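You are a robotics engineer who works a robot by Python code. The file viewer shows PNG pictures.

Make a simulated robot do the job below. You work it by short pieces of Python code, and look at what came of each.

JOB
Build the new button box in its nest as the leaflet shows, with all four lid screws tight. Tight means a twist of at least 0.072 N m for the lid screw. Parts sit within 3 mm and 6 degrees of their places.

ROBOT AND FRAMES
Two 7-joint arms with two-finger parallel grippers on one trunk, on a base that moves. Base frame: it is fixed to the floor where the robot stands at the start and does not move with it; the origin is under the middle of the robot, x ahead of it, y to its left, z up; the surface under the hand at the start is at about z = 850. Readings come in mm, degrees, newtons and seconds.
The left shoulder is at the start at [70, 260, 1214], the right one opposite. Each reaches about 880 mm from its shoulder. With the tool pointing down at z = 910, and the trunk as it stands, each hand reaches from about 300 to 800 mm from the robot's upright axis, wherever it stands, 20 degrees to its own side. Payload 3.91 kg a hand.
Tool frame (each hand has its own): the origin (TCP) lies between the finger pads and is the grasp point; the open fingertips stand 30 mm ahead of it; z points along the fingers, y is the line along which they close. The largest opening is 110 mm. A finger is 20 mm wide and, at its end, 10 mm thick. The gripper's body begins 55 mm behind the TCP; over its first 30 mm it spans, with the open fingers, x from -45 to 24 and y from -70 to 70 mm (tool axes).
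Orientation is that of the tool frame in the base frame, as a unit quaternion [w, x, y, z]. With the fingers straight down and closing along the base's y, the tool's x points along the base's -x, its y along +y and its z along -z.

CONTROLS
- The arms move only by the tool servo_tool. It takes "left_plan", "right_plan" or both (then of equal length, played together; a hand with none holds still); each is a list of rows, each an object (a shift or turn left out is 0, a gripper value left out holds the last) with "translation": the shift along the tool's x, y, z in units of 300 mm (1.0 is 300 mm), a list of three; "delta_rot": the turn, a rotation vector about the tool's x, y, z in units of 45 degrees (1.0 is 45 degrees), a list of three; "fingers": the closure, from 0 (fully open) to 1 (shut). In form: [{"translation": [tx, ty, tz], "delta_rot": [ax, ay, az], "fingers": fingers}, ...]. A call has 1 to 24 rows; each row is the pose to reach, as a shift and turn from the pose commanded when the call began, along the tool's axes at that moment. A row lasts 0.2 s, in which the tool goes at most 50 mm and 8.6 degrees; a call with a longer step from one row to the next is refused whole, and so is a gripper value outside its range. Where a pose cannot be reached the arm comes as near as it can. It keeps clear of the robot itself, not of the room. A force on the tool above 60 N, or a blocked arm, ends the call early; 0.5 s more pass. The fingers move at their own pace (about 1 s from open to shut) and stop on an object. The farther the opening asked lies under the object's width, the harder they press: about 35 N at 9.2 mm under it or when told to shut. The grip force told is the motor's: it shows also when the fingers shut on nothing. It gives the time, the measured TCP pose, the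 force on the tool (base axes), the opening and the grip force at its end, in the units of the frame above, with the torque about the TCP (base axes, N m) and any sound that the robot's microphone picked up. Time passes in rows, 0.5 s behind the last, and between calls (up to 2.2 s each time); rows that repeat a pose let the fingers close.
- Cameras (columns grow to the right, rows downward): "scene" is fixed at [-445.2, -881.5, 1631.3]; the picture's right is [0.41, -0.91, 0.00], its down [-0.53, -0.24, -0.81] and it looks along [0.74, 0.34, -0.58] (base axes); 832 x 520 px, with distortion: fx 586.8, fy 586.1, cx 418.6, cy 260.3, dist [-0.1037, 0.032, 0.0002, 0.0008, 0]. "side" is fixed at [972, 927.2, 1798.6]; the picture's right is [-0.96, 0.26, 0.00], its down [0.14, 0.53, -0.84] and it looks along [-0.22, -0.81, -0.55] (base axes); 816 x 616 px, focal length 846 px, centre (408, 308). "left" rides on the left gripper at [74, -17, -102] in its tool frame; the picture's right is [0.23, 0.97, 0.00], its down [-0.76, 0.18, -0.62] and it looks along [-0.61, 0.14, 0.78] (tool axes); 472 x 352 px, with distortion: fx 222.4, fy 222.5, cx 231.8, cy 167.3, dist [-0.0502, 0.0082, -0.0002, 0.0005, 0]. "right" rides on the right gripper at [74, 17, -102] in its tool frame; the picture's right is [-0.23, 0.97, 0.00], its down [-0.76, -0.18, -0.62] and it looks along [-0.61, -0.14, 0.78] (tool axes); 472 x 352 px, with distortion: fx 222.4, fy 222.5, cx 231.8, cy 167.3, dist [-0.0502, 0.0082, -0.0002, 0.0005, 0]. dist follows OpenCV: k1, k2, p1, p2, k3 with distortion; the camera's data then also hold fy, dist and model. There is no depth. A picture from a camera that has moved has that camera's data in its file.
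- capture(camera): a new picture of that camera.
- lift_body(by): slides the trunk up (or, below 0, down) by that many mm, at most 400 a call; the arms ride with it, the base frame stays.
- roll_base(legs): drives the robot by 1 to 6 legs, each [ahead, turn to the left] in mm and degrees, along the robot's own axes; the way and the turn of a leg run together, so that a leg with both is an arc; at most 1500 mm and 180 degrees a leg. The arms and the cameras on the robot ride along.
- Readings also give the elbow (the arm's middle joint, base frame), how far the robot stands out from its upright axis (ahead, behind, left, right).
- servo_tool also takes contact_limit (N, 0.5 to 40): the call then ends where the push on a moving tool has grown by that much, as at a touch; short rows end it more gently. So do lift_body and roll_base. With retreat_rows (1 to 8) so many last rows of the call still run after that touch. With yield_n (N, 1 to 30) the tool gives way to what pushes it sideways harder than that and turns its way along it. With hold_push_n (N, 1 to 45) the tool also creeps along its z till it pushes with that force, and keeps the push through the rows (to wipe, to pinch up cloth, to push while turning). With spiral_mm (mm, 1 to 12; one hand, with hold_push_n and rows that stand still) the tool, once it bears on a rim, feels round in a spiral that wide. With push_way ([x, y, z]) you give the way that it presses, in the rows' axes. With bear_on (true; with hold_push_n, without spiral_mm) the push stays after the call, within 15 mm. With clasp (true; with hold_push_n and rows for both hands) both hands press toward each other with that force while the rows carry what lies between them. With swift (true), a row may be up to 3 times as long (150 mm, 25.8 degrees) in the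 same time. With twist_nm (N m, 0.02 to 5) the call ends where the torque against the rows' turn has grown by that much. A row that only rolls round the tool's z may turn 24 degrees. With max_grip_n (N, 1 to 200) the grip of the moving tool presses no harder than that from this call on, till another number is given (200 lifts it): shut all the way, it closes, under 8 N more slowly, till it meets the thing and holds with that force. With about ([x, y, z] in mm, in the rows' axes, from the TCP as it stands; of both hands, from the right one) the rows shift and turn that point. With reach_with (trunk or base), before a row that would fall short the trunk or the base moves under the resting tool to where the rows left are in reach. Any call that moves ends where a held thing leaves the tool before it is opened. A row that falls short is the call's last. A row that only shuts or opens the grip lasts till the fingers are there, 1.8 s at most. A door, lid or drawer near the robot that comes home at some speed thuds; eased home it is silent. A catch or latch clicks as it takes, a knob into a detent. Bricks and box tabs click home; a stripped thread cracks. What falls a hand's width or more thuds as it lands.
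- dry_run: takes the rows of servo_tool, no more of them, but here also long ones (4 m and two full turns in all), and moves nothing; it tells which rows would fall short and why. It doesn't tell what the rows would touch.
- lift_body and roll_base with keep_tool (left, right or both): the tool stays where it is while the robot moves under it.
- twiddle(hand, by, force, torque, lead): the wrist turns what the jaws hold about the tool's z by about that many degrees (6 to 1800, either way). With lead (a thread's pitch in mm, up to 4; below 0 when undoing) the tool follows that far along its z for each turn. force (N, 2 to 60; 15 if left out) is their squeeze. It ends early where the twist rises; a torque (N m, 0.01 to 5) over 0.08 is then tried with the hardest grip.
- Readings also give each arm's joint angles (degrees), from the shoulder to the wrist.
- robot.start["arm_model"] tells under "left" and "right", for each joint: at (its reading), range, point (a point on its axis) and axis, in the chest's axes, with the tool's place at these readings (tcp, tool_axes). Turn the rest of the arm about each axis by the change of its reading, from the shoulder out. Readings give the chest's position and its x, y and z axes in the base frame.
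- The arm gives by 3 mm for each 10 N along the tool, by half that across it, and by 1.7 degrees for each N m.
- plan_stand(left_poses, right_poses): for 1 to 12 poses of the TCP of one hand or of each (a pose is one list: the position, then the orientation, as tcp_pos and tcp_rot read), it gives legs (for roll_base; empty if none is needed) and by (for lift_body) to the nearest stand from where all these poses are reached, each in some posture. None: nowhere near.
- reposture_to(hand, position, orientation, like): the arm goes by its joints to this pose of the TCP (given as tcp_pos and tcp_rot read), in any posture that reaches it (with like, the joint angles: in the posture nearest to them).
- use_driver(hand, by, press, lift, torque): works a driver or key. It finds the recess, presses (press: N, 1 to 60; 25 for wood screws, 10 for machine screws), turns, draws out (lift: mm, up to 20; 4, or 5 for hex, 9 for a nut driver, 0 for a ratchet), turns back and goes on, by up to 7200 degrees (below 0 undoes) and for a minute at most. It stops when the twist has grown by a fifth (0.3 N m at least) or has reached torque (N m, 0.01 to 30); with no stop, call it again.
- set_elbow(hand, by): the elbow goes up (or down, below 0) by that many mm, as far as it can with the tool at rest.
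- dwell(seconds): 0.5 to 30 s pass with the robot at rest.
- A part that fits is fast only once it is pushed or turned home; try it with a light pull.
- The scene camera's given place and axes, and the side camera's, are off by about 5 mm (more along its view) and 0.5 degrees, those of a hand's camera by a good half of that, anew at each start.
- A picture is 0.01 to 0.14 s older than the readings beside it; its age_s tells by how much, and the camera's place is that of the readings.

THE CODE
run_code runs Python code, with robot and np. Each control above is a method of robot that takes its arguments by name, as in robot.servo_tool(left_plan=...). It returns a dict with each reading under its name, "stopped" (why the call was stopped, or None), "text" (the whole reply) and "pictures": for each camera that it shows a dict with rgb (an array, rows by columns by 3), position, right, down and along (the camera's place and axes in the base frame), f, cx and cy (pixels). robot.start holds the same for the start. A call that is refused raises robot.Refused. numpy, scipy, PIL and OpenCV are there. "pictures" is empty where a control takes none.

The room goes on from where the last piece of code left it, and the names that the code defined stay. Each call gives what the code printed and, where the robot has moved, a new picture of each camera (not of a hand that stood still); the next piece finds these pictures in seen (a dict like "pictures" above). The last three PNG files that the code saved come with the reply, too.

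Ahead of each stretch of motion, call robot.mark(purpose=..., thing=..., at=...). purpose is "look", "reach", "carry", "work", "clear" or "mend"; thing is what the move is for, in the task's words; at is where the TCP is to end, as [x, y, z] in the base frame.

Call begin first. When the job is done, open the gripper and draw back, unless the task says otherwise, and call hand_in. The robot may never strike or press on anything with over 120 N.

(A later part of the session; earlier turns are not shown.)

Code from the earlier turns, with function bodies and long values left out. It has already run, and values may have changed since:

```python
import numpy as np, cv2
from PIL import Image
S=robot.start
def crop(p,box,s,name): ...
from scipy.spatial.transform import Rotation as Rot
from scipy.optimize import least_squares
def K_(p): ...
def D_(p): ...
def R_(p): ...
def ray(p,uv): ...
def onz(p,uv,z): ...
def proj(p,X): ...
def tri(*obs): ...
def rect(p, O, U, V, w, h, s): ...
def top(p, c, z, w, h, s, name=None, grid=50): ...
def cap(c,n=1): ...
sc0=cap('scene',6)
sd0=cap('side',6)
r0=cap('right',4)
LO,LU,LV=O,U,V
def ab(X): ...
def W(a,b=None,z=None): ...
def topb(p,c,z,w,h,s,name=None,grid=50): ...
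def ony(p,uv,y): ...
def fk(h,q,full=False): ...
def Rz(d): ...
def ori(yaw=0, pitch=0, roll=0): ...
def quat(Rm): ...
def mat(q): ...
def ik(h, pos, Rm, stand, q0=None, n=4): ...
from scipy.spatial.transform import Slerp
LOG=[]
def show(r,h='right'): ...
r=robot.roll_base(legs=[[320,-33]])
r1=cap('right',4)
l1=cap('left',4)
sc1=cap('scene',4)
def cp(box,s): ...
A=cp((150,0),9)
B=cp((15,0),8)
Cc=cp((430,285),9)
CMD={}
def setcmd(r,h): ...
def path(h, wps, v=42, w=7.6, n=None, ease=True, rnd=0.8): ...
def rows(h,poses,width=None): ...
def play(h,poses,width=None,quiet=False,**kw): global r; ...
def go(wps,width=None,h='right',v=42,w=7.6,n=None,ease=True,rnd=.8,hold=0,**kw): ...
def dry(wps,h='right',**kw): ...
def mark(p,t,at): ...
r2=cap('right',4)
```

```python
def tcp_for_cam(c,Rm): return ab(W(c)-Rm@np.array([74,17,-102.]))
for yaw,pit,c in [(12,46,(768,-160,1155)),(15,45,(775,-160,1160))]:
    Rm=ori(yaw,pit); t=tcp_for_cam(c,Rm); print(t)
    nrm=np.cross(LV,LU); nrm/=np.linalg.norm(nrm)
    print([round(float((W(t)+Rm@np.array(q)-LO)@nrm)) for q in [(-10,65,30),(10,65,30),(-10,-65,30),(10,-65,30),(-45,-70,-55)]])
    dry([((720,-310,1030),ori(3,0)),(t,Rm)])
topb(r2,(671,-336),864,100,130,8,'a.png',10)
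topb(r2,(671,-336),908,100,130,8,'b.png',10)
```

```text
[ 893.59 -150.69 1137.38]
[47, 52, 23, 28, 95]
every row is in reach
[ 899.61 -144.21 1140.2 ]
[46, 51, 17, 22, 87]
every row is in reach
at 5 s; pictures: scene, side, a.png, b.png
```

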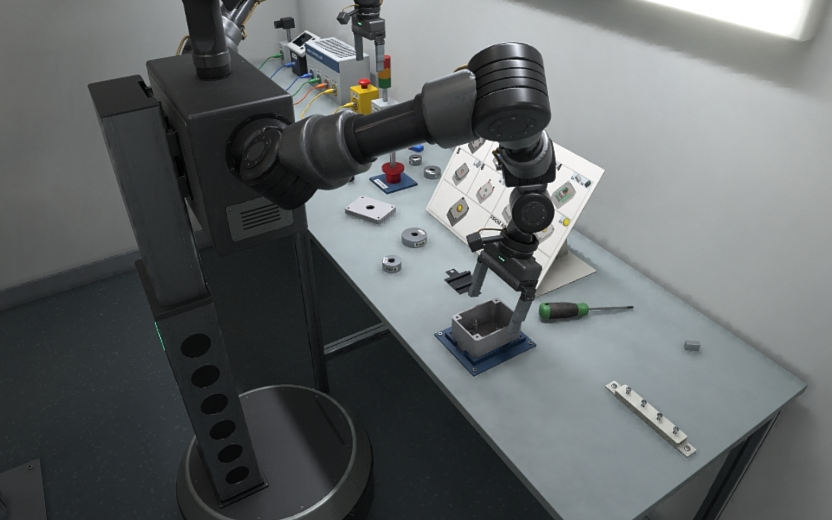

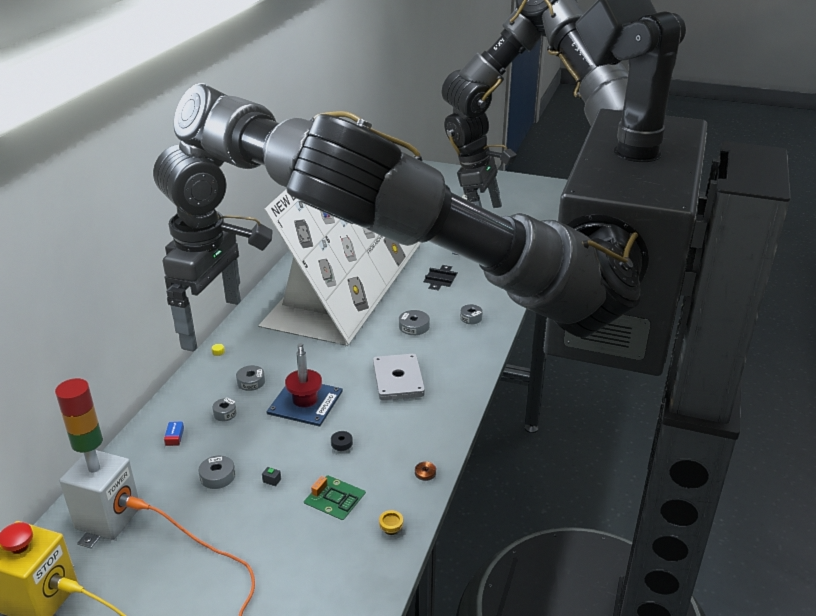

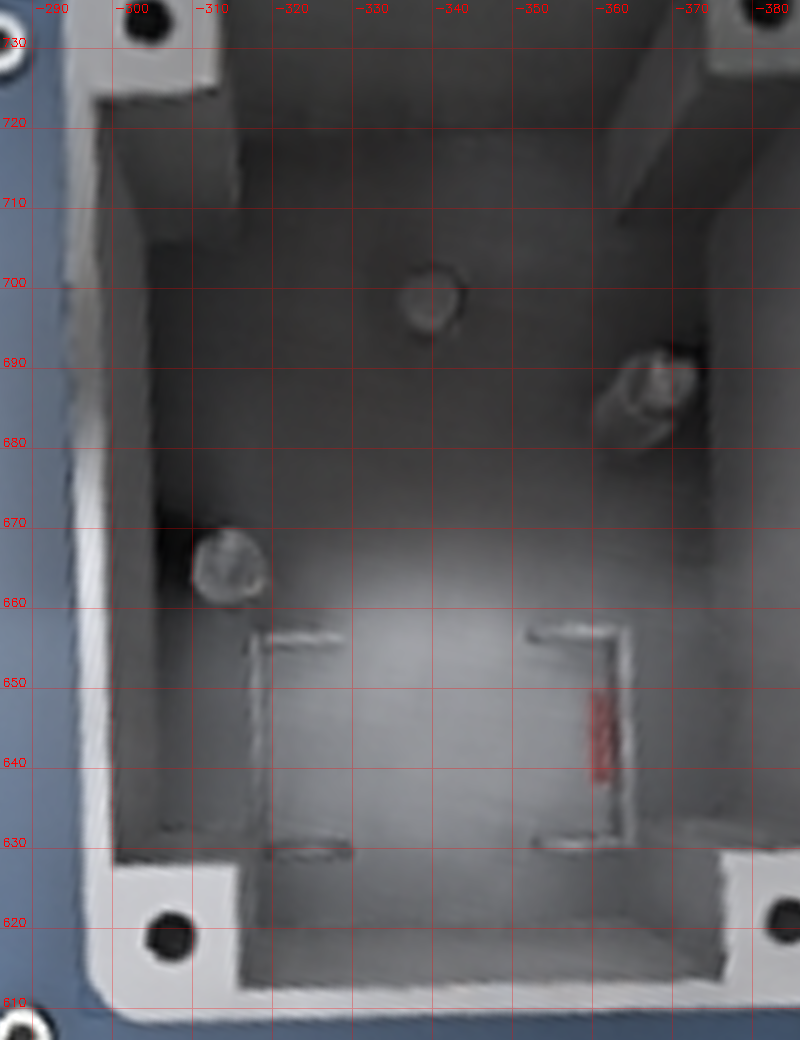

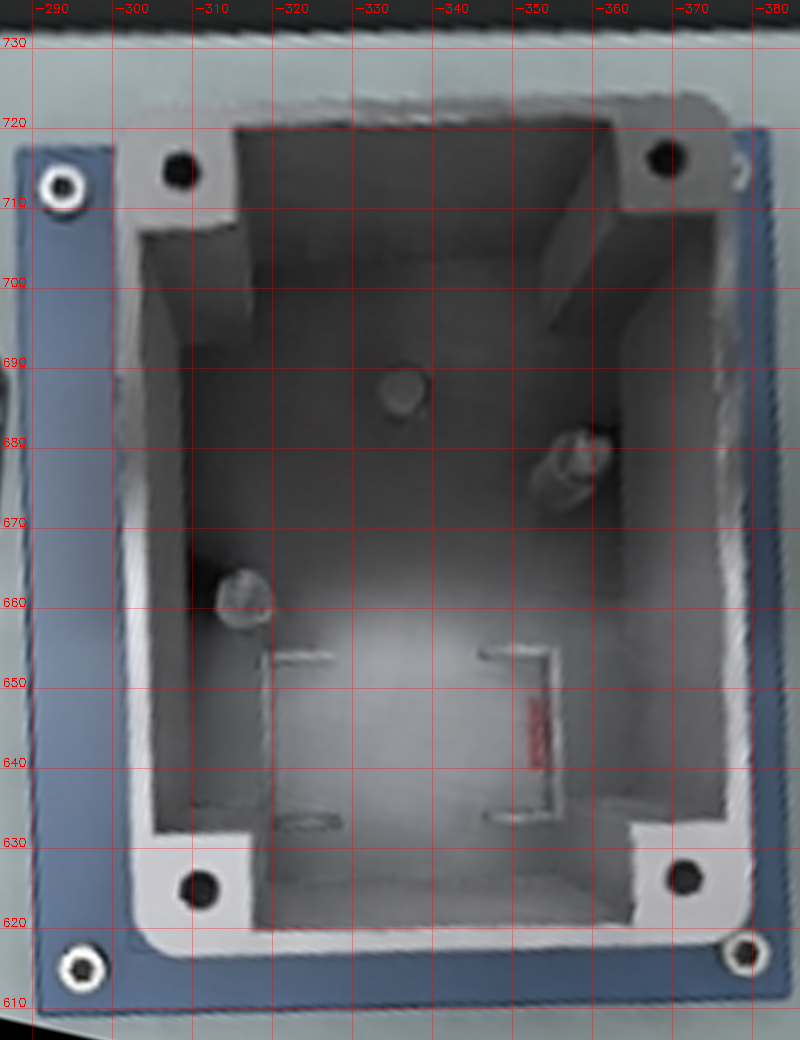

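```python
X,e=tri((r1,(264,116)),(r0,(109.6,147.5))); print(ab(X),e,'off plane',(X-LO)@nrm)
assert (X-LO)@nrm<8
Rm=ori(12,46); t=tcp_for_cam((764,-160,1155),Rm)
mark('look','leaflet',t)
go([((700,-325,1020),ori(2,-4)),(t,Rm)])
r3=cap('right',6)
Image.fromarray(rect(r3,LO,LU,LV,440,320,3.5)).save('a.png')
```

```text
[ 827.67 -290.37  850.59] [1.14, 1.14] off plane -18.41898393397815
t 7.2 stop None | ab [ 890.76 -150.75 1139.9 ] ypr [11.8  45.9   0.05] F [-0.47 -0.2   0.3 ] T [-0.05 -0.02  0.01] w 110.0 g 0.0
   read-cmd [ 1.17 -0.06  2.52] q [-42.6, 140.2, 46.2, 122.9, -44.0, -18.1, 155.5]
    right joints allow a turn about the tool's z of : [10.0, -320.0]
at 7 s; pictures: scene, right, side, a.png
```

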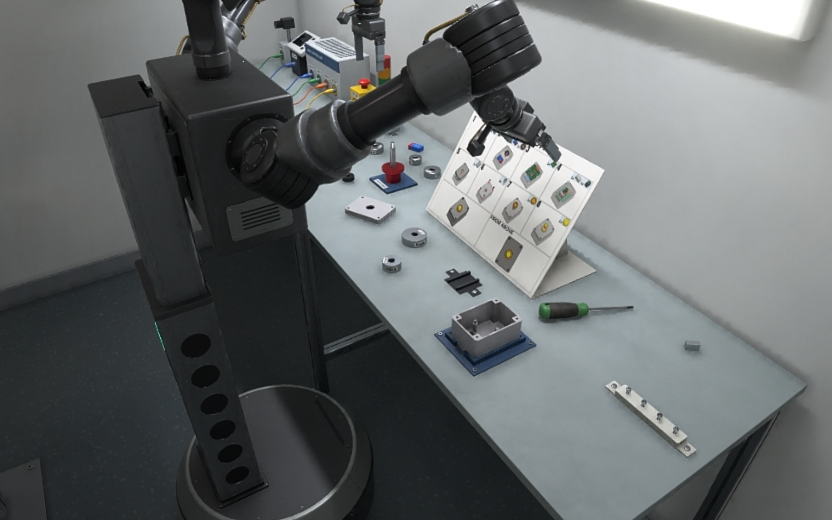

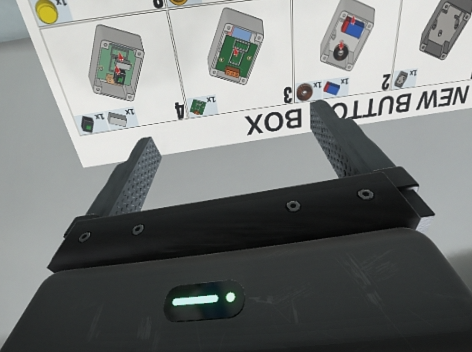

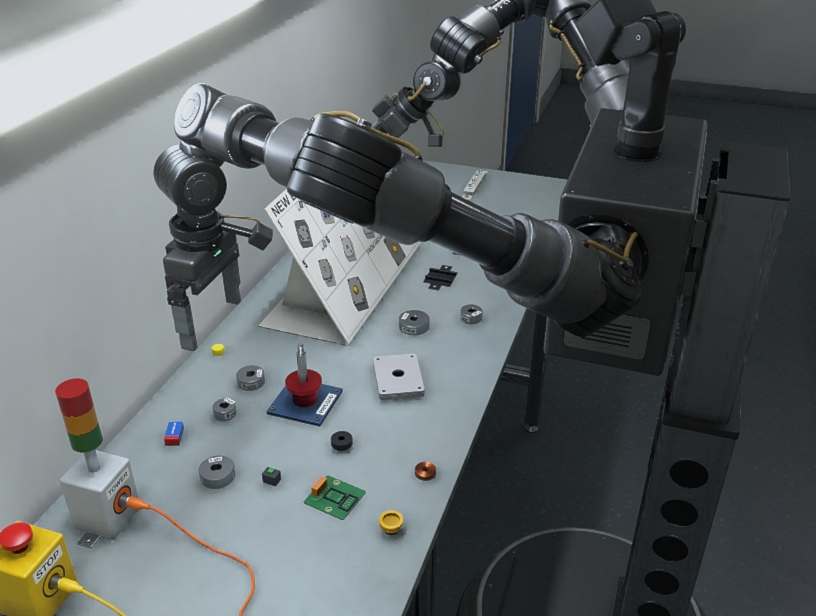

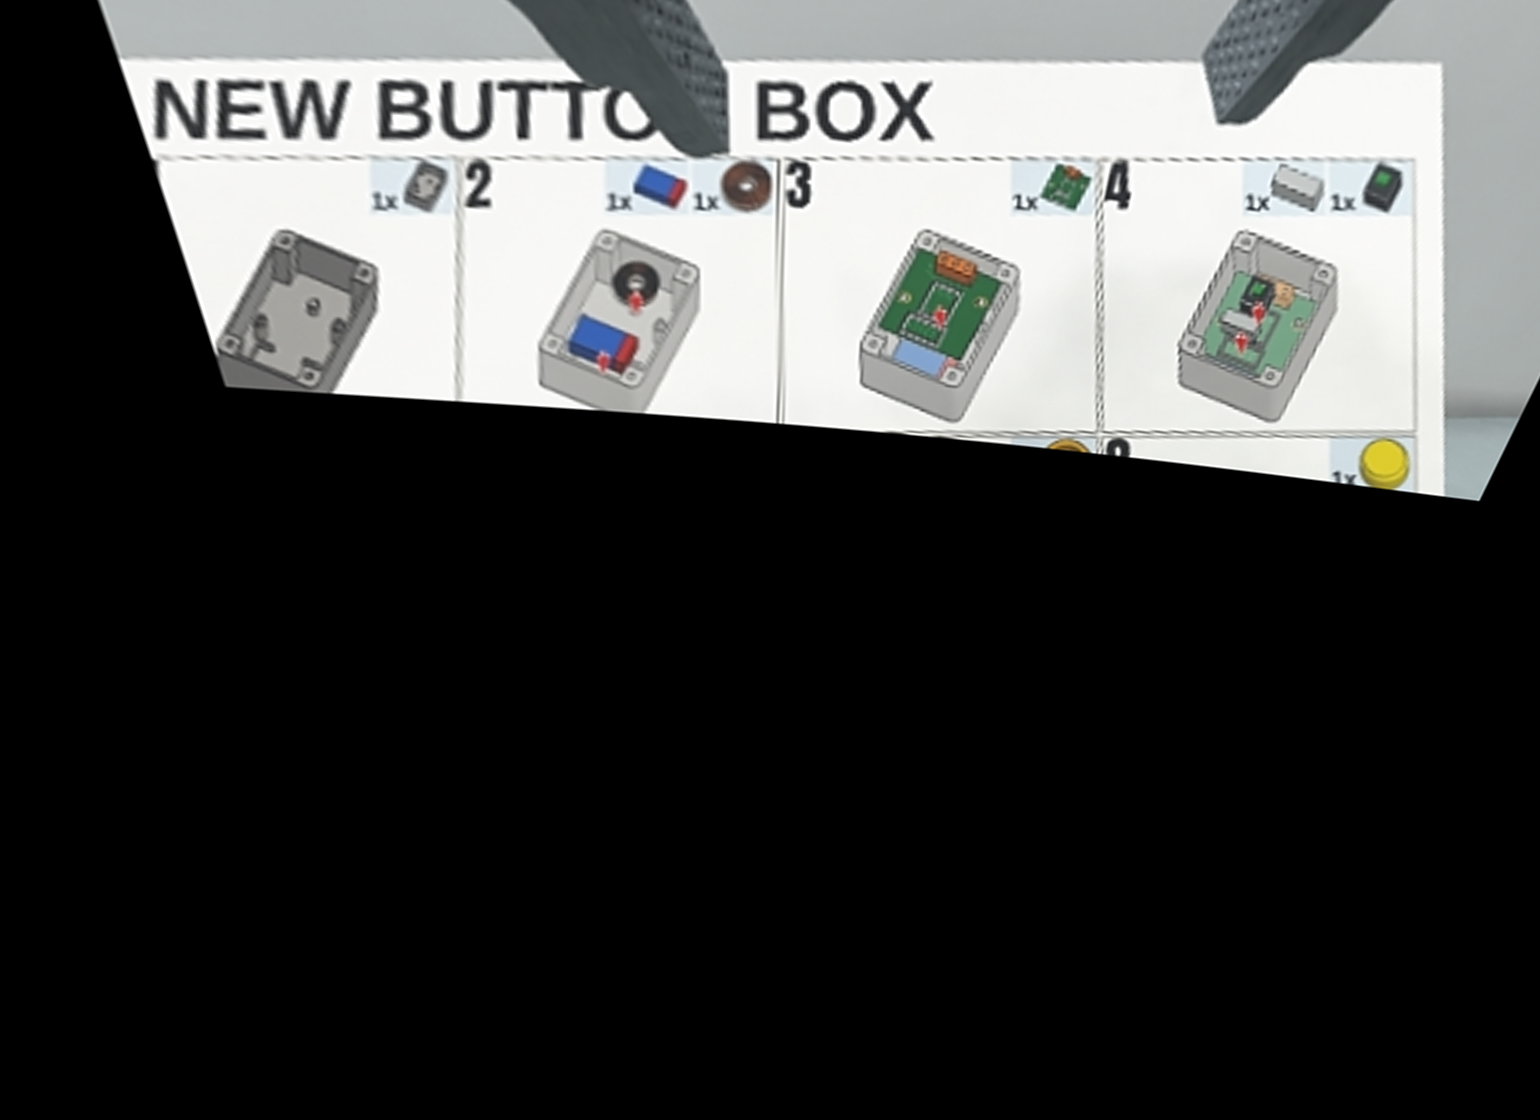

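```python
Image.fromarray(rect(r3,LO-42*LU-77*LV,LU,LV,95,85,11)).save('a.png')
Image.fromarray(rect(r3,LO+95*LU-77*LV,LU,LV,185,85,8.5)).save('b.png')
sd1=cap('side',6)
def cr(p,box,s): 
    im=Image.fromarray(p['rgb']).crop(box); return np.array(im.resize((int(im.width*s),int(im.height*s)),Image.BICUBIC))
Image.fromarray(np.vstack([np.hstack([cr(sd0,(322,421,362,461),10),cr(sd0,(405,450,445,490),10),cr(r0,(432,136,472,176),10)]),np.hstack([cr(sc1,(333,162,363,192),40/3),cr(sc0,(282,175,312,205),40/3),cr(sc0,(269,154,299,184),40/3)])])).save('c.png')
```

```text
at 7 s; pictures: a.png, b.png, c.png
```

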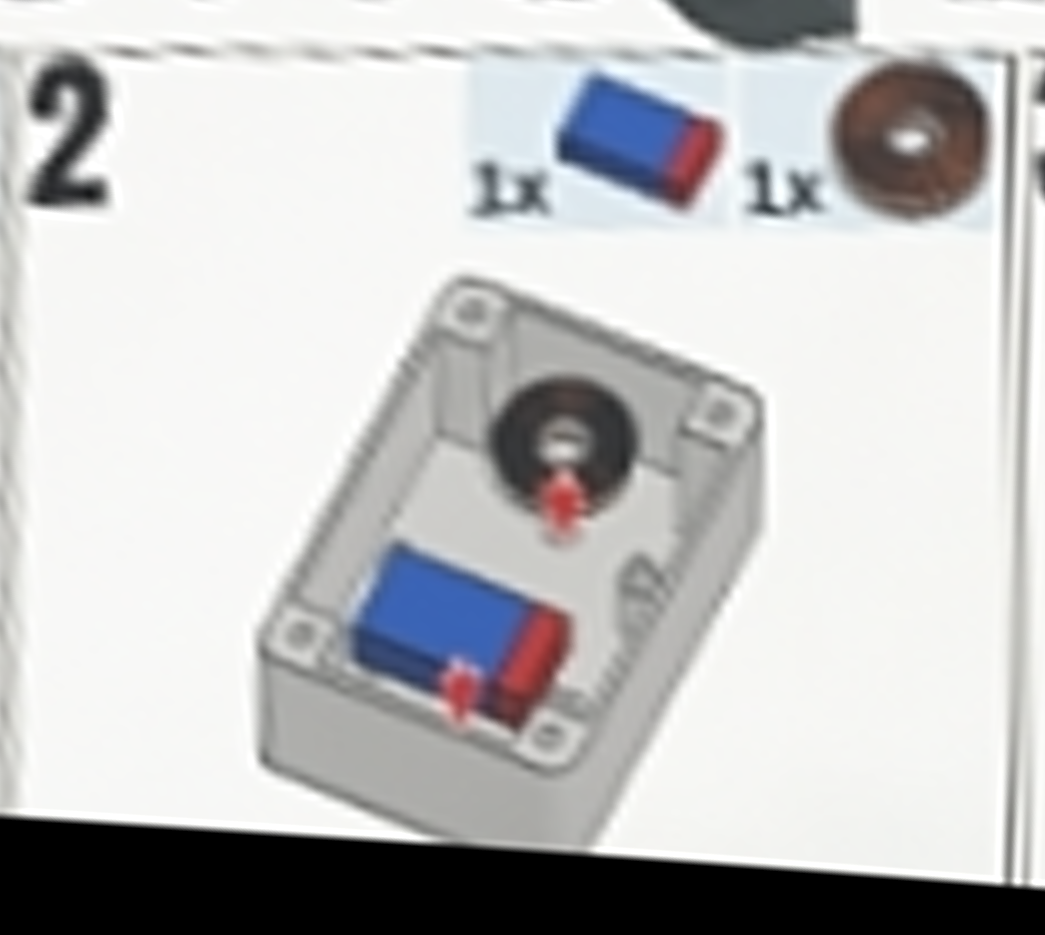

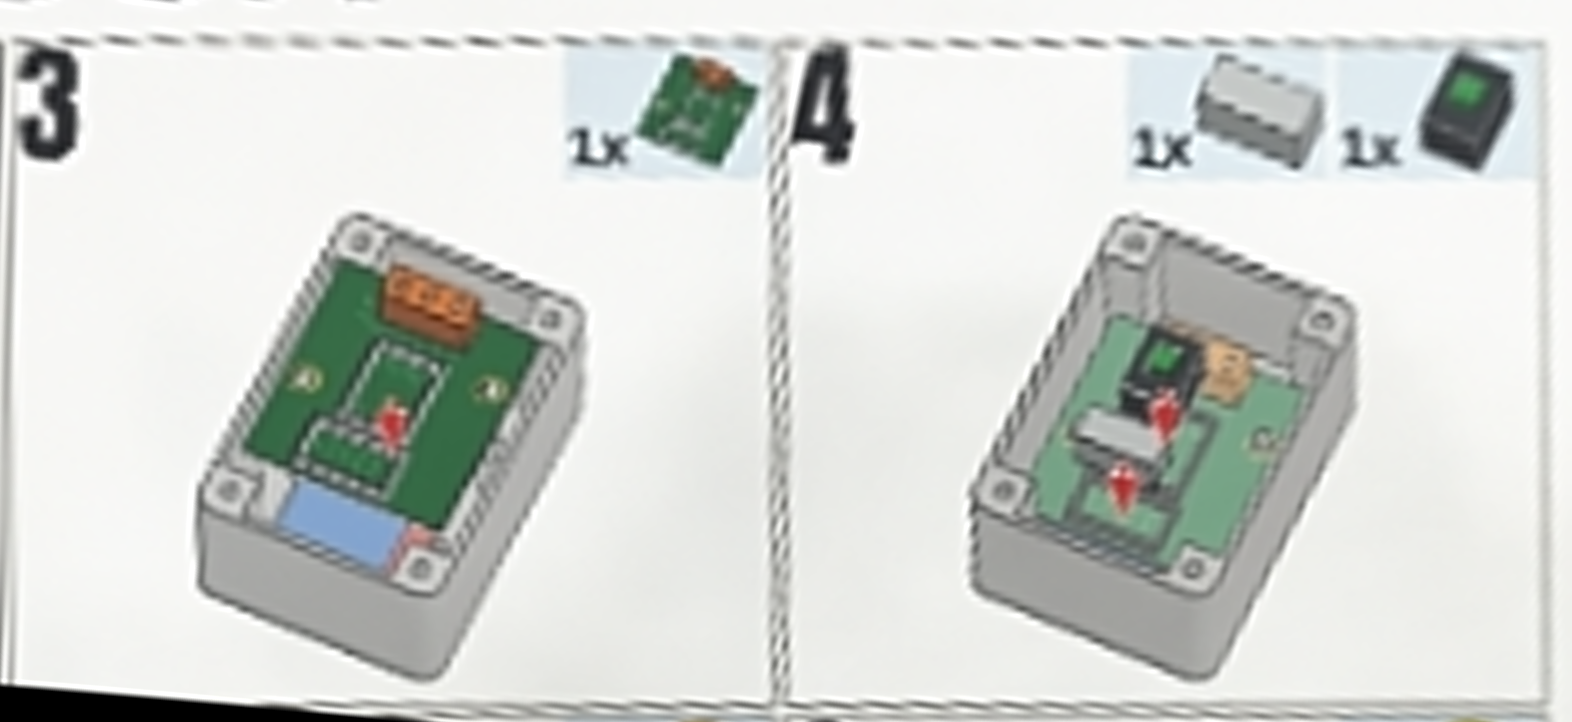

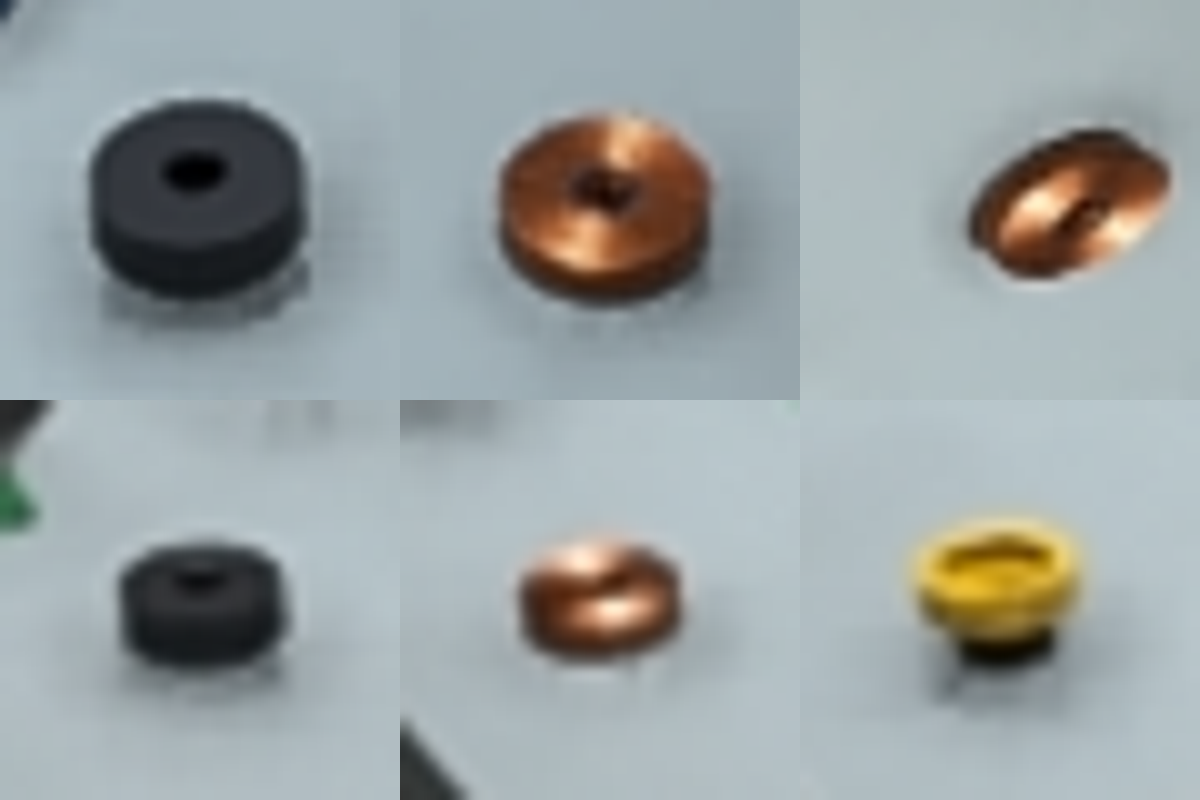

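```python
X,e=tri((l1,(200,119)),(sd0,(174,432)),(sc1,(415.5,147))); print('batt',ab(X),e,ab(onz(l1,(200,119),857)))
print('cap',ab(onz(l1,(81,119),856)),'sw',ab(onz(l1,(245,5),866)),'back edge',ab(onz(l1,(200,157),850)),ab(onz(l1,(30,127),850)))
TT=dict(batt=(995,458,885,113),coil=(572,403,885,90),pcb=(705,490,885,90),sw=(795,495,885,90),lid=(690,195,885,110),collar=(585,528,895,90),cap=(1045,228,885,30),box=(671,-339,890,90),boxhi=(671,-339,1010,0))
print(robot.plan_stand(right_poses=[list(W(*t[:3]))+quat(ori(t[3])) for t in TT.values()])['text'])
for st in [(330,200,35,1213),(330,200,35,1170),(300,230,30,1170),(300,95,57,1213)]:
    print(st)
    for n,t in TT.items(): print('  ',n,*ik('right',W(*t[:3]),ori(t[3]),st))
def camrel(p,r_):
    Rm=mat(r_['right_tcp_rot']); return Rm.T@(np.array(p['position'])-np.array(r_['right_tcp_pos'])), R_(p)@Rm
np.set_printoptions(precision=4)
for p,q in [(r0,S),(r1,LOG[0]),(r2,LOG[1]),(r3,LOG[2])]: a_,b_=camrel(p,q); print(a_,b_.ravel())
np.set_printoptions(precision=2)
for q in [S]+LOG:
    a_,b_=fk('right',q['right_joint angles']); Rc=np.array(q['chest axes']).T
    print(ab(q['chest position']),ab(Rc@a_+q['chest position']),ab(q['right_tcp_pos']),ab(q['left_tcp_pos']),q['robot x, y, heading'])
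Image.fromarray(np.hstack([cr(r3,(120,125,180,185),10),cr(r2,(120,125,180,185),10)])).save('a.png')
Image.fromarray(np.hstack([cr(r0,(295,90,355,150),10),cr(r2,(295,90,355,150),10)])).save('b.png')
```

```text
batt [981.62 462.76 870.  ] [4.09, 3.41, 1.83] [990.71 465.84 857.  ]
cap [1049.07  230.37  856.  ] sw [789.13 499.22 866.  ] back edge [1087.96  481.    850.  ] [1099.46  113.05  850.  ]
legs: [[75.0, 0.0], [0.0, 60.0]]
by: 100.0
(330, 200, 35, 1213)
   batt 0.0 [  92.   -4. -139.   33.  -60.   40.   59.]
   coil 0.0 [  98.  -13. -112.  118.  -65.   -4.  163.]
   pcb 0.0 [  97.   -6. -114.   89.  -65.    7.  131.]
   sw 0.0 [  96.   -2. -117.   77.  -65.   12.  115.]
   lid 82.4 [-63. 144.  34. 141. -40.  -9. 102.]
   collar 0.0 [  94.  -20. -106.   86.  -73.    5.  141.]
   cap 0.0 [  95.   36. -117.   71.  -68.   12.  131.]
   box 0.1 [  11.  122. -115.  118.   11.    4.   22.]
   boxhi 0.0 [ -10.  135. -115.  122.   29.   17.  114.]
(330, 200, 35, 1170)
   batt 0.0 [  97.   -2. -137.   37.  -63.   41.   59.]
   coil 0.0 [ 105.  -12. -109.  121.  -64.    2.  166.]
   pcb 0.0 [ 103.   -6. -114.   92.  -64.   12.  133.]
   sw 0.0 [ 102.   -2. -118.   80.  -64.   17.  117.]
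   lid 72.6 [-63. 144.  45. 141. -49.  -2. 109.]
   collar 0.0 [ 103.  -20. -107.   89.  -69.   12.  145.]
   cap 0.0 [ 102.   37. -121.   74.  -69.   16.  133.]
   box 0.0 [   8.  128. -113.  120.   10.    8.   22.]
   boxhi 25.9 [ 64. 144. -77. 117. -81.  18. 101.]
(300, 230, 30, 1170)
   batt 0.0 [  71.  -13.  -10.   24.   50.  -97. -117.]
   coil 0.0 [ 105.  -10. -110.  122.  -63.    1.  160.]
   pcb 0.0 [ 103.   -6. -114.   91.  -64.   13.  127.]
   sw 0.0 [ 102.   -3. -118.   75.  -65.   19.  110.]
   lid 48.2 [-63. 144.  45. 141. -51.  -4. 104.]
   collar 0.0 [ 104.  -19. -109.   91.  -66.   13.  141.]
   cap 0.0 [ 100.   28. -123.   59.  -69.   22.  122.]
   box 0.0 [ 14. 128. -98. 114.  -8.  13.  23.]
   boxhi 0.0 [ 42. 142. -79. 114. -55.  24. 104.]
(300, 95, 57, 1213)
   batt 0.0 [  91.   17. -134.   32.  -64.   37.   58.]
   coil 0.0 [  98.    5. -115.  115.  -64.   -3.  164.]
   pcb 0.0 [  97.   12. -117.   87.  -65.    8.  132.]
   sw 0.0 [  96.   17. -119.   75.  -65.   12.  116.]
   lid 44.3 [-63. 144.  26. 141. -38. -14. 120.]
   collar 0.0 [  97.   -3. -114.   83.  -66.   10.  143.]
   cap 0.0 [-63. 137.  10.  83. -30.  25. 157.]
   box 0.0 [  47.  142. -144.  122.   -5.    0.   17.]
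   boxhi 0.0 [  18.  142. -144.  127.   18.   15.  110.]
[  74.4   17.2 -103.7] [-0.228   0.9737 -0.0011 -0.7624 -0.1792 -0.6218 -0.6056 -0.141   0.7832]
[  74.0329   17.4385 -102.9   ] [-0.2274  0.9738 -0.0009 -0.7608 -0.1782 -0.6241 -0.6079 -0.1412  0.7814]
[  75.3407   16.6278 -103.8263] [-0.2272  0.9738  0.001  -0.7608 -0.1769 -0.6245 -0.608  -0.1426  0.781 ]
[  71.021    18.3878 -103.5859] [-0.2269  0.9739 -0.0012 -0.7614 -0.1782 -0.6233 -0.6073 -0.1406  0.782 ]
[   0.2     0.75 1213.  ] [ 582.18 -123.   1115.48] [ 583.81 -123.84 1116.  ] [ 240.14  640.35 1157.3 ] [-0.9, 0.6, -0.0]
[ 301.65   99.03 1212.2 ] [ 717.12 -326.99 1115.14] [ 716.28 -327.49 1116.4 ] [ 857.43  498.69 1157.8 ] [299.4, -96.0, -33.7]
[ 302.13   98.87 1211.8 ] [ 687.35 -340.96  945.49] [ 687.78 -340.48  946.8 ] [ 857.76  498.56 1157.6 ] [299.3, -96.0, -33.7]
[ 301.16   98.69 1213.9 ] [ 890.42 -150.1  1140.97] [ 890.76 -150.75 1139.9 ] [ 856.56  497.84 1157.9 ] [299.3, -96.0, -33.7]
at 7 s; pictures: scene, side, a.png, b.png
```

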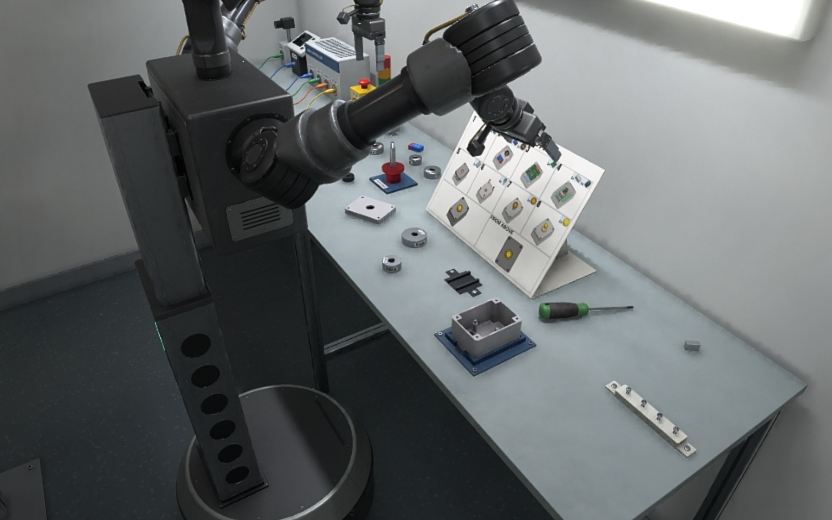

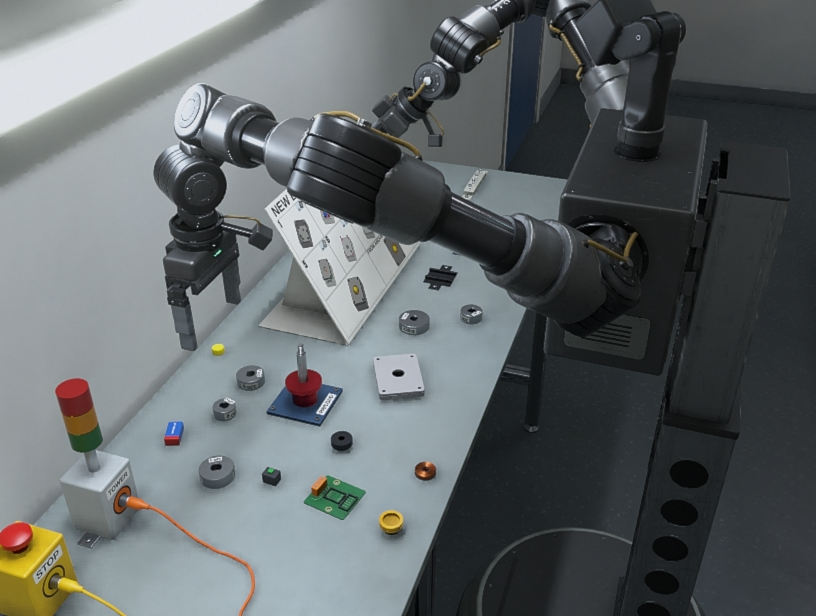

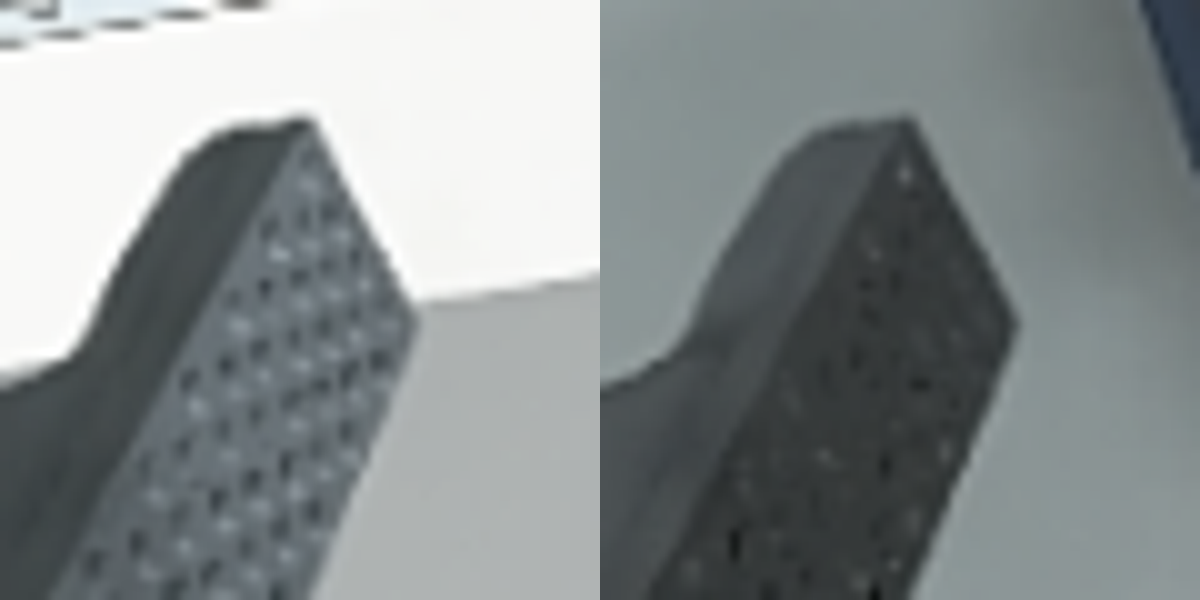

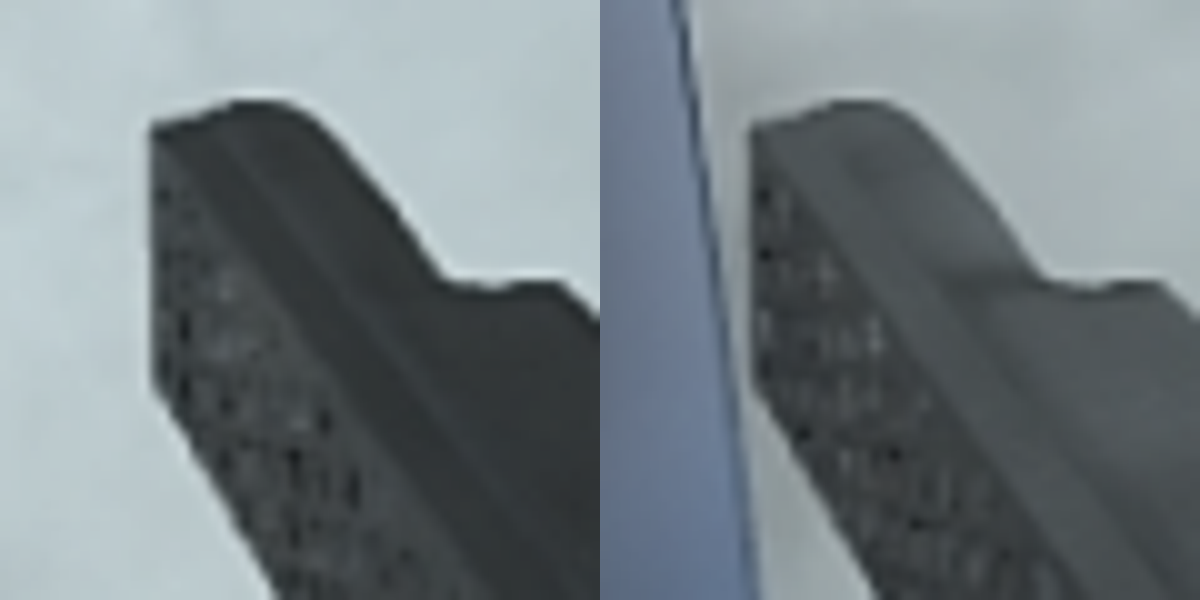

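```python
from scipy.ndimage import map_coordinates, gaussian_filter1d
CN_p=np.array([74.2,17.2,-103.0]); CN_R=np.array([[-0.2274,0.9738,-0.0005],[-0.7613,-0.1781,-0.6234],[-0.6072,-0.1413,0.7819]]); u_,s_,v_=np.linalg.svd(CN_R); CN_R=u_@v_
CAL=np.zeros(6)
def mkcam(p,pos,Rm):
    q=dict(p); q['position']=pos; q['right'],q['down'],q['along']=Rm; return q
def toolcam(p,cal=None):
    cal=CAL if cal is None else cal
    return mkcam(p,CN_p+cal[:3],CN_R@Rot.from_rotvec(np.radians(cal[3:])).as_matrix())
def worldcam(p,pose,cal=None):
    q=toolcam(p,cal); return mkcam(p,pose[0]+pose[1]@q['position'],R_(q)@pose[1].T)
def seg(a,b,n=8,m=.12):
    a=np.array(a,float);b=np.array(b,float);t=np.linspace(m,1-m,n)[:,None]
    return np.stack([a+(b-a)*t,a+(b-a)*t+(b-a)/np.linalg.norm(b-a)*.1],1)
def arc(c,rad,a0=0,a1=360,n=24):
    t=np.radians(np.linspace(a0,a1,n,endpoint=(a1-a0<360)));c=np.array(c,float)
    f=lambda t:c+rad*np.stack([np.cos(t),np.sin(t),0*t],1)
    return np.stack([f(t),f(t+.01)],1)
def findedges(p,E,rng=3):
    uv=proj(p,E); t=uv[:,1]-uv[:,0]; t/=np.linalg.norm(t,axis=1)[:,None]; nn=np.stack([-t[:,1],t[:,0]],1); c=uv[:,0]
    s=np.arange(-rng-2,rng+2.01,.1); im=p['rgb'].astype(float); pr=0
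    for k in (-.7,0,.7):
        pts=c[:,None]+nn[:,None]*s[None,:,None]+k*t[:,None]
        pr=pr+np.stack([map_coordinates(im[...,j],[pts[...,1],pts[...,0]],order=3,mode='nearest') for j in range(3)],-1)/3
    g=np.linalg.norm(gaussian_filter1d(pr,4,axis=1,order=1),axis=2)*10
    gw=g*np.exp(-(s/(1.5*rng))**2); gw[:,np.abs(s)>rng]=0; i=gw.argmax(1)
    for it in range(6):
        ar=np.arange(len(i)); i=np.clip(i+np.argmax(np.stack([g[ar,i-1],g[ar,i],g[ar,i+1]]),0)-1,1,len(s)-2)
    H,Wd=im.shape[:2]
    ok=(g[np.arange(len(i)),i]>8)&(np.abs(s[i])<rng)&(c[:,0]>2)&(c[:,1]>2)&(c[:,0]<Wd-3)&(c[:,1]<H-3)
    return c+nn*s[i][:,None],nn,ok
def fit(model,x0,sig,rngs=(4,2.5,1.5,1.2),px=.3,prior=None,verbose=True):
    # model(x) -> list of (camera, edge samples)
    x=np.array(x0,float);pr=x.copy() if prior is None else np.array(prior,float);sig=np.array(sig,float)
    for rg in rngs:
        F=[findedges(p,E,rg) for p,E in model(x)]
        def res(x): return np.concatenate([(((proj(p,E[:,0])-e)*nn).sum(1)*ok)/px for (p,E),(e,nn,ok) in zip(model(x),F)])
        def f(x):
            z=res(x); return np.r_[np.sign(z)*np.sqrt(2*np.log1p(z*z/2)),(x-pr)/sig]
        s=least_squares(f,x,x_scale=np.minimum(sig,1));x=s.x
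    sd_=np.sqrt(np.diag(np.linalg.inv(s.jac.T@s.jac))); ok=np.concatenate([f_[2] for f_ in F]); z=res(x)[ok]*px
    if verbose: print('fit',x,'+-',sd_,'n',ok.sum(),'/',len(ok),'med px %.2f'%np.median(np.abs(z)))
    return x
def overlay(p,E,name=None,pad=14,size=900,pts=None,gamma=1):
    uv=proj(p,E[:,0]); lo=np.maximum(np.floor(uv.min(0)-pad),0).astype(int); hi=np.minimum(np.ceil(uv.max(0)+pad),p['rgb'].shape[1::-1]).astype(int)
    s=max(1,int(size/max(hi-lo))); im=cr(p,(*lo,*hi),s).copy()
    if gamma!=1: im=(255*(im/255.)**gamma).astype(np.uint8)
    for u in uv: cv2.circle(im,tuple(int(round(v)) for v in (u-lo+.5)*s-.5),2,(255,0,255),-1)
    if pts is not None:
        for u in proj(p,np.array(pts)): cv2.drawMarker(im,tuple(int(round(v)) for v in (u-lo+.5)*s-.5),(0,255,255),0,12,1)
    if name: Image.fromarray(im).save(name); print(name,'origin',lo,'scale',s)
    return im
def fingerE(wd,hw=10,zt=30):
    y=wd/2; return np.vstack([seg((hw,sy*y,zt),(-hw,sy*y,zt),10) for sy in (1,-1)]+[seg((-hw,sy*y,zt),(-hw,sy*y,-15),12,.06) for sy in (1,-1)]+[seg((hw,sy*y,zt),(hw,sy*y,-25),12,.06) for sy in (1,-1)])
cor=np.array([(10,-55,30),(-10,-55,30),(10,55,30),(-10,55,30)]); ob=np.array([(150.5,135.9),(161.5,156.5),(309.5,102),(309.8,127.8)])
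print(proj(toolcam(r2),cor)-ob)
s=least_squares(lambda x:np.r_[(proj(toolcam(r2,x),cor)-ob).ravel()/.3,x/[2,2,2,.3,.3,.3]],np.zeros(6)); print(s.x,s.fun[:8]*.3)
x=fit(lambda x:[(toolcam(p,x[:6]),fingerE(110,x[6],x[7])) for p in (r0,r1,r2,r3)],np.r_[s.x,10,30],[2,2,2,.3,.3,.3,.5,.3],rngs=(2,1.5,1.2),px=.5,prior=[0,0,0,0,0,0,10,30])
CAL=x[:6]; overlay(toolcam(r2),fingerE(110,x[6],x[7]),'a.png',size=1500)
```

```text
[[0.95 0.87]
 [1.74 2.83]
 [4.41 0.07]
 [4.36 1.84]]
[ 1.19  1.62 -2.85  0.04  0.35  0.2 ] [-0.2  -0.77  0.41  0.84 -0.15 -0.58 -0.    0.62]
fit [ 0.4   0.86 -3.25  0.33  0.02  0.2   9.6  30.07] +- [0.28 0.36 0.36 0.08 0.14 0.11 0.04 0.3 ] n 259 / 272 med px 0.10
a.png origin [109  89] scale 6
at 7 s; pictures: a.png
```

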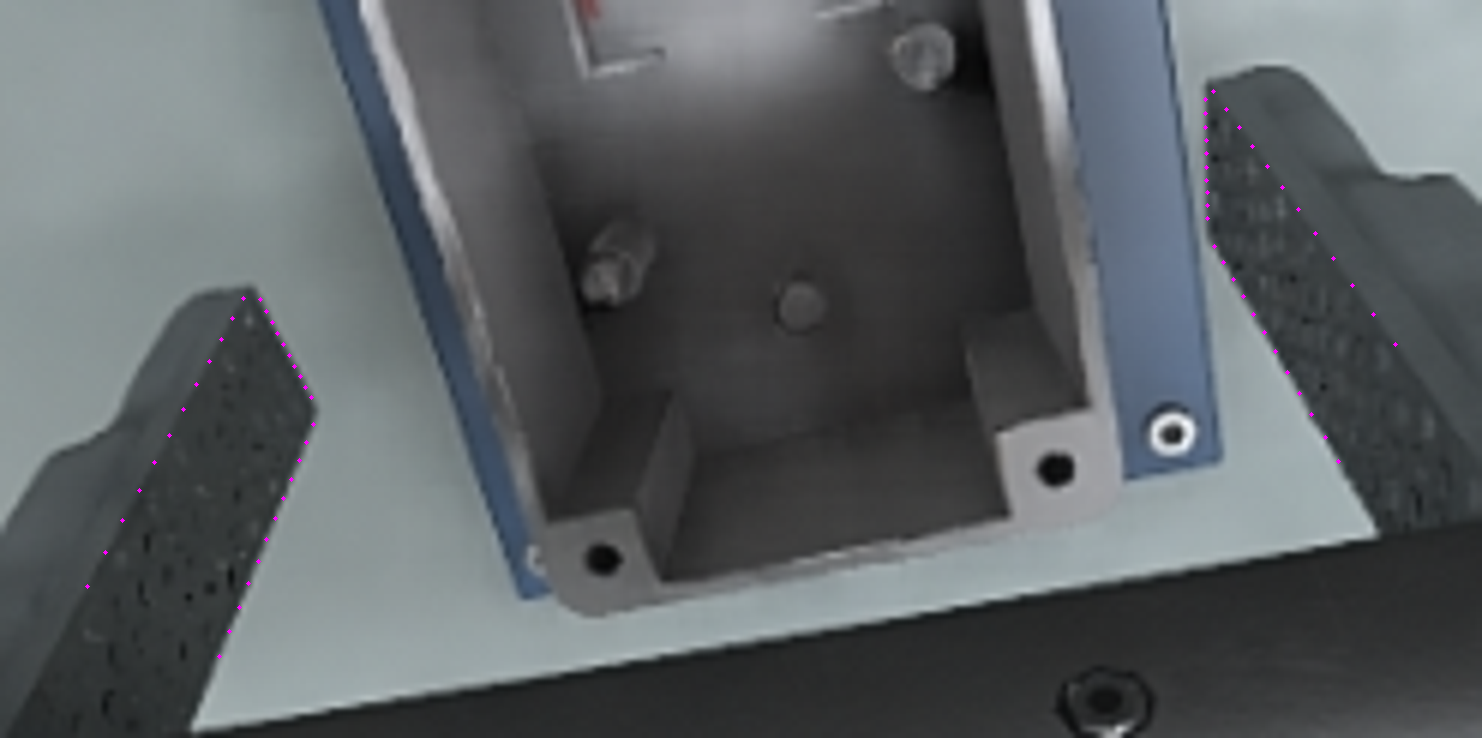

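```python
def pose_from_cam(p):
    Rm=R_(p).T@CN_R; return np.array(p['position'])-Rm@CN_p,Rm
def avgpose(ps,w=None):
    w=np.ones(len(ps)) if w is None else np.array(w,float)
    return np.average([p[0] for p in ps],0,w),Rot.from_matrix(np.array([p[1] for p in ps])).mean(w).as_matrix()
def rdpose(q): return np.array(q['right_tcp_pos'],float),mat(q['right_tcp_rot'])
for p,q in [(r0,S),(r1,LOG[0]),(r2,LOG[1]),(r3,LOG[2])]: p['pose']=avgpose([pose_from_cam(p),rdpose(q)])
def wc(p,d=None,cal=None):
    pos,Rm=p['pose']
    if d is not None: pos=pos+W(d[:3]); Rm=Rot.from_rotvec(W(np.radians(d[3:6]))).as_matrix()@Rm
    return worldcam(p,(pos,Rm),cal)
def place(E,a,b,z,yaw): return E@Rz(-35+yaw).T+W(a,b,z)
def rimE(L,Wd,t,bs,hx,hy,hr):
    E=[]
    for s in (1,-1):
        E+=[seg((s*L,-Wd+7,0),(s*L,Wd-7,0),10),seg((-L+7,s*Wd,0),(L-7,s*Wd,0),14),seg((s*(L-t),-Wd+bs,0),(s*(L-t),Wd-bs,0),8),seg((-L+bs,s*(Wd-t),0),(L-bs,s*(Wd-t),0),12)]
        for u in (1,-1): E+=[arc((s*hx,u*hy,0),hr,n=12),seg((s*(L-bs),u*(Wd-bs),0),(s*(L-t),u*(Wd-bs),0),4,.2),seg((s*(L-bs),u*(Wd-bs),0),(s*(L-bs),u*(Wd-t),0),4,.2)]
    return np.vstack(E)
vs=[r0,r1,r2]
x0=np.r_[671,-339,908,1.3,54,39,2.7,15.5,46,31,2.5,np.zeros(18)]; sg=np.r_[9,9,9,3,3,3,1,2,3,3,.5,[.6,.6,.6,.07,.07,.07]*3]
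x=fit(lambda x:[(wc(p,x[11+6*i:17+6*i]),place(rimE(*x[4:11]),*x[:4])) for i,p in enumerate(vs)],x0,sg,rngs=(4,3,2,1.2,1))
BOX=x[:4].copy(); BD=x[4:11].copy(); VW=[wc(p,x[11+6*i:17+6*i]) for i,p in enumerate(vs)]
for v,n in zip(VW,'abc'): overlay(v,place(rimE(*BD),*BOX),n+'.png',size=1100,gamma=.7)
```

```text
fit [ 673.21 -339.31  898.27    1.51   54.5    39.07    0.01   13.21   48.72   32.87    2.47   -1.61   -0.41   -0.33    0.04    0.05   -0.06    1.8     0.61
   -0.77    0.04   -0.11   -0.05   -0.19   -0.2     1.14   -0.04    0.02    0.02] +- [0.43 0.43 0.89 0.06 0.17 0.12 0.05 0.07 0.16 0.11 0.03 0.47 0.49 0.47 0.06 0.06 0.06 0.42 0.41 0.48 0.07 0.07 0.06 0.4  0.41 0.48 0.07 0.07 0.06] n 389 / 504 med px 0.14
a.png origin [16  7] scale 9
b.png origin [157   0] scale 10
c.png origin [155  18] scale 6
at 7 s; pictures: a.png, b.png, c.png
```

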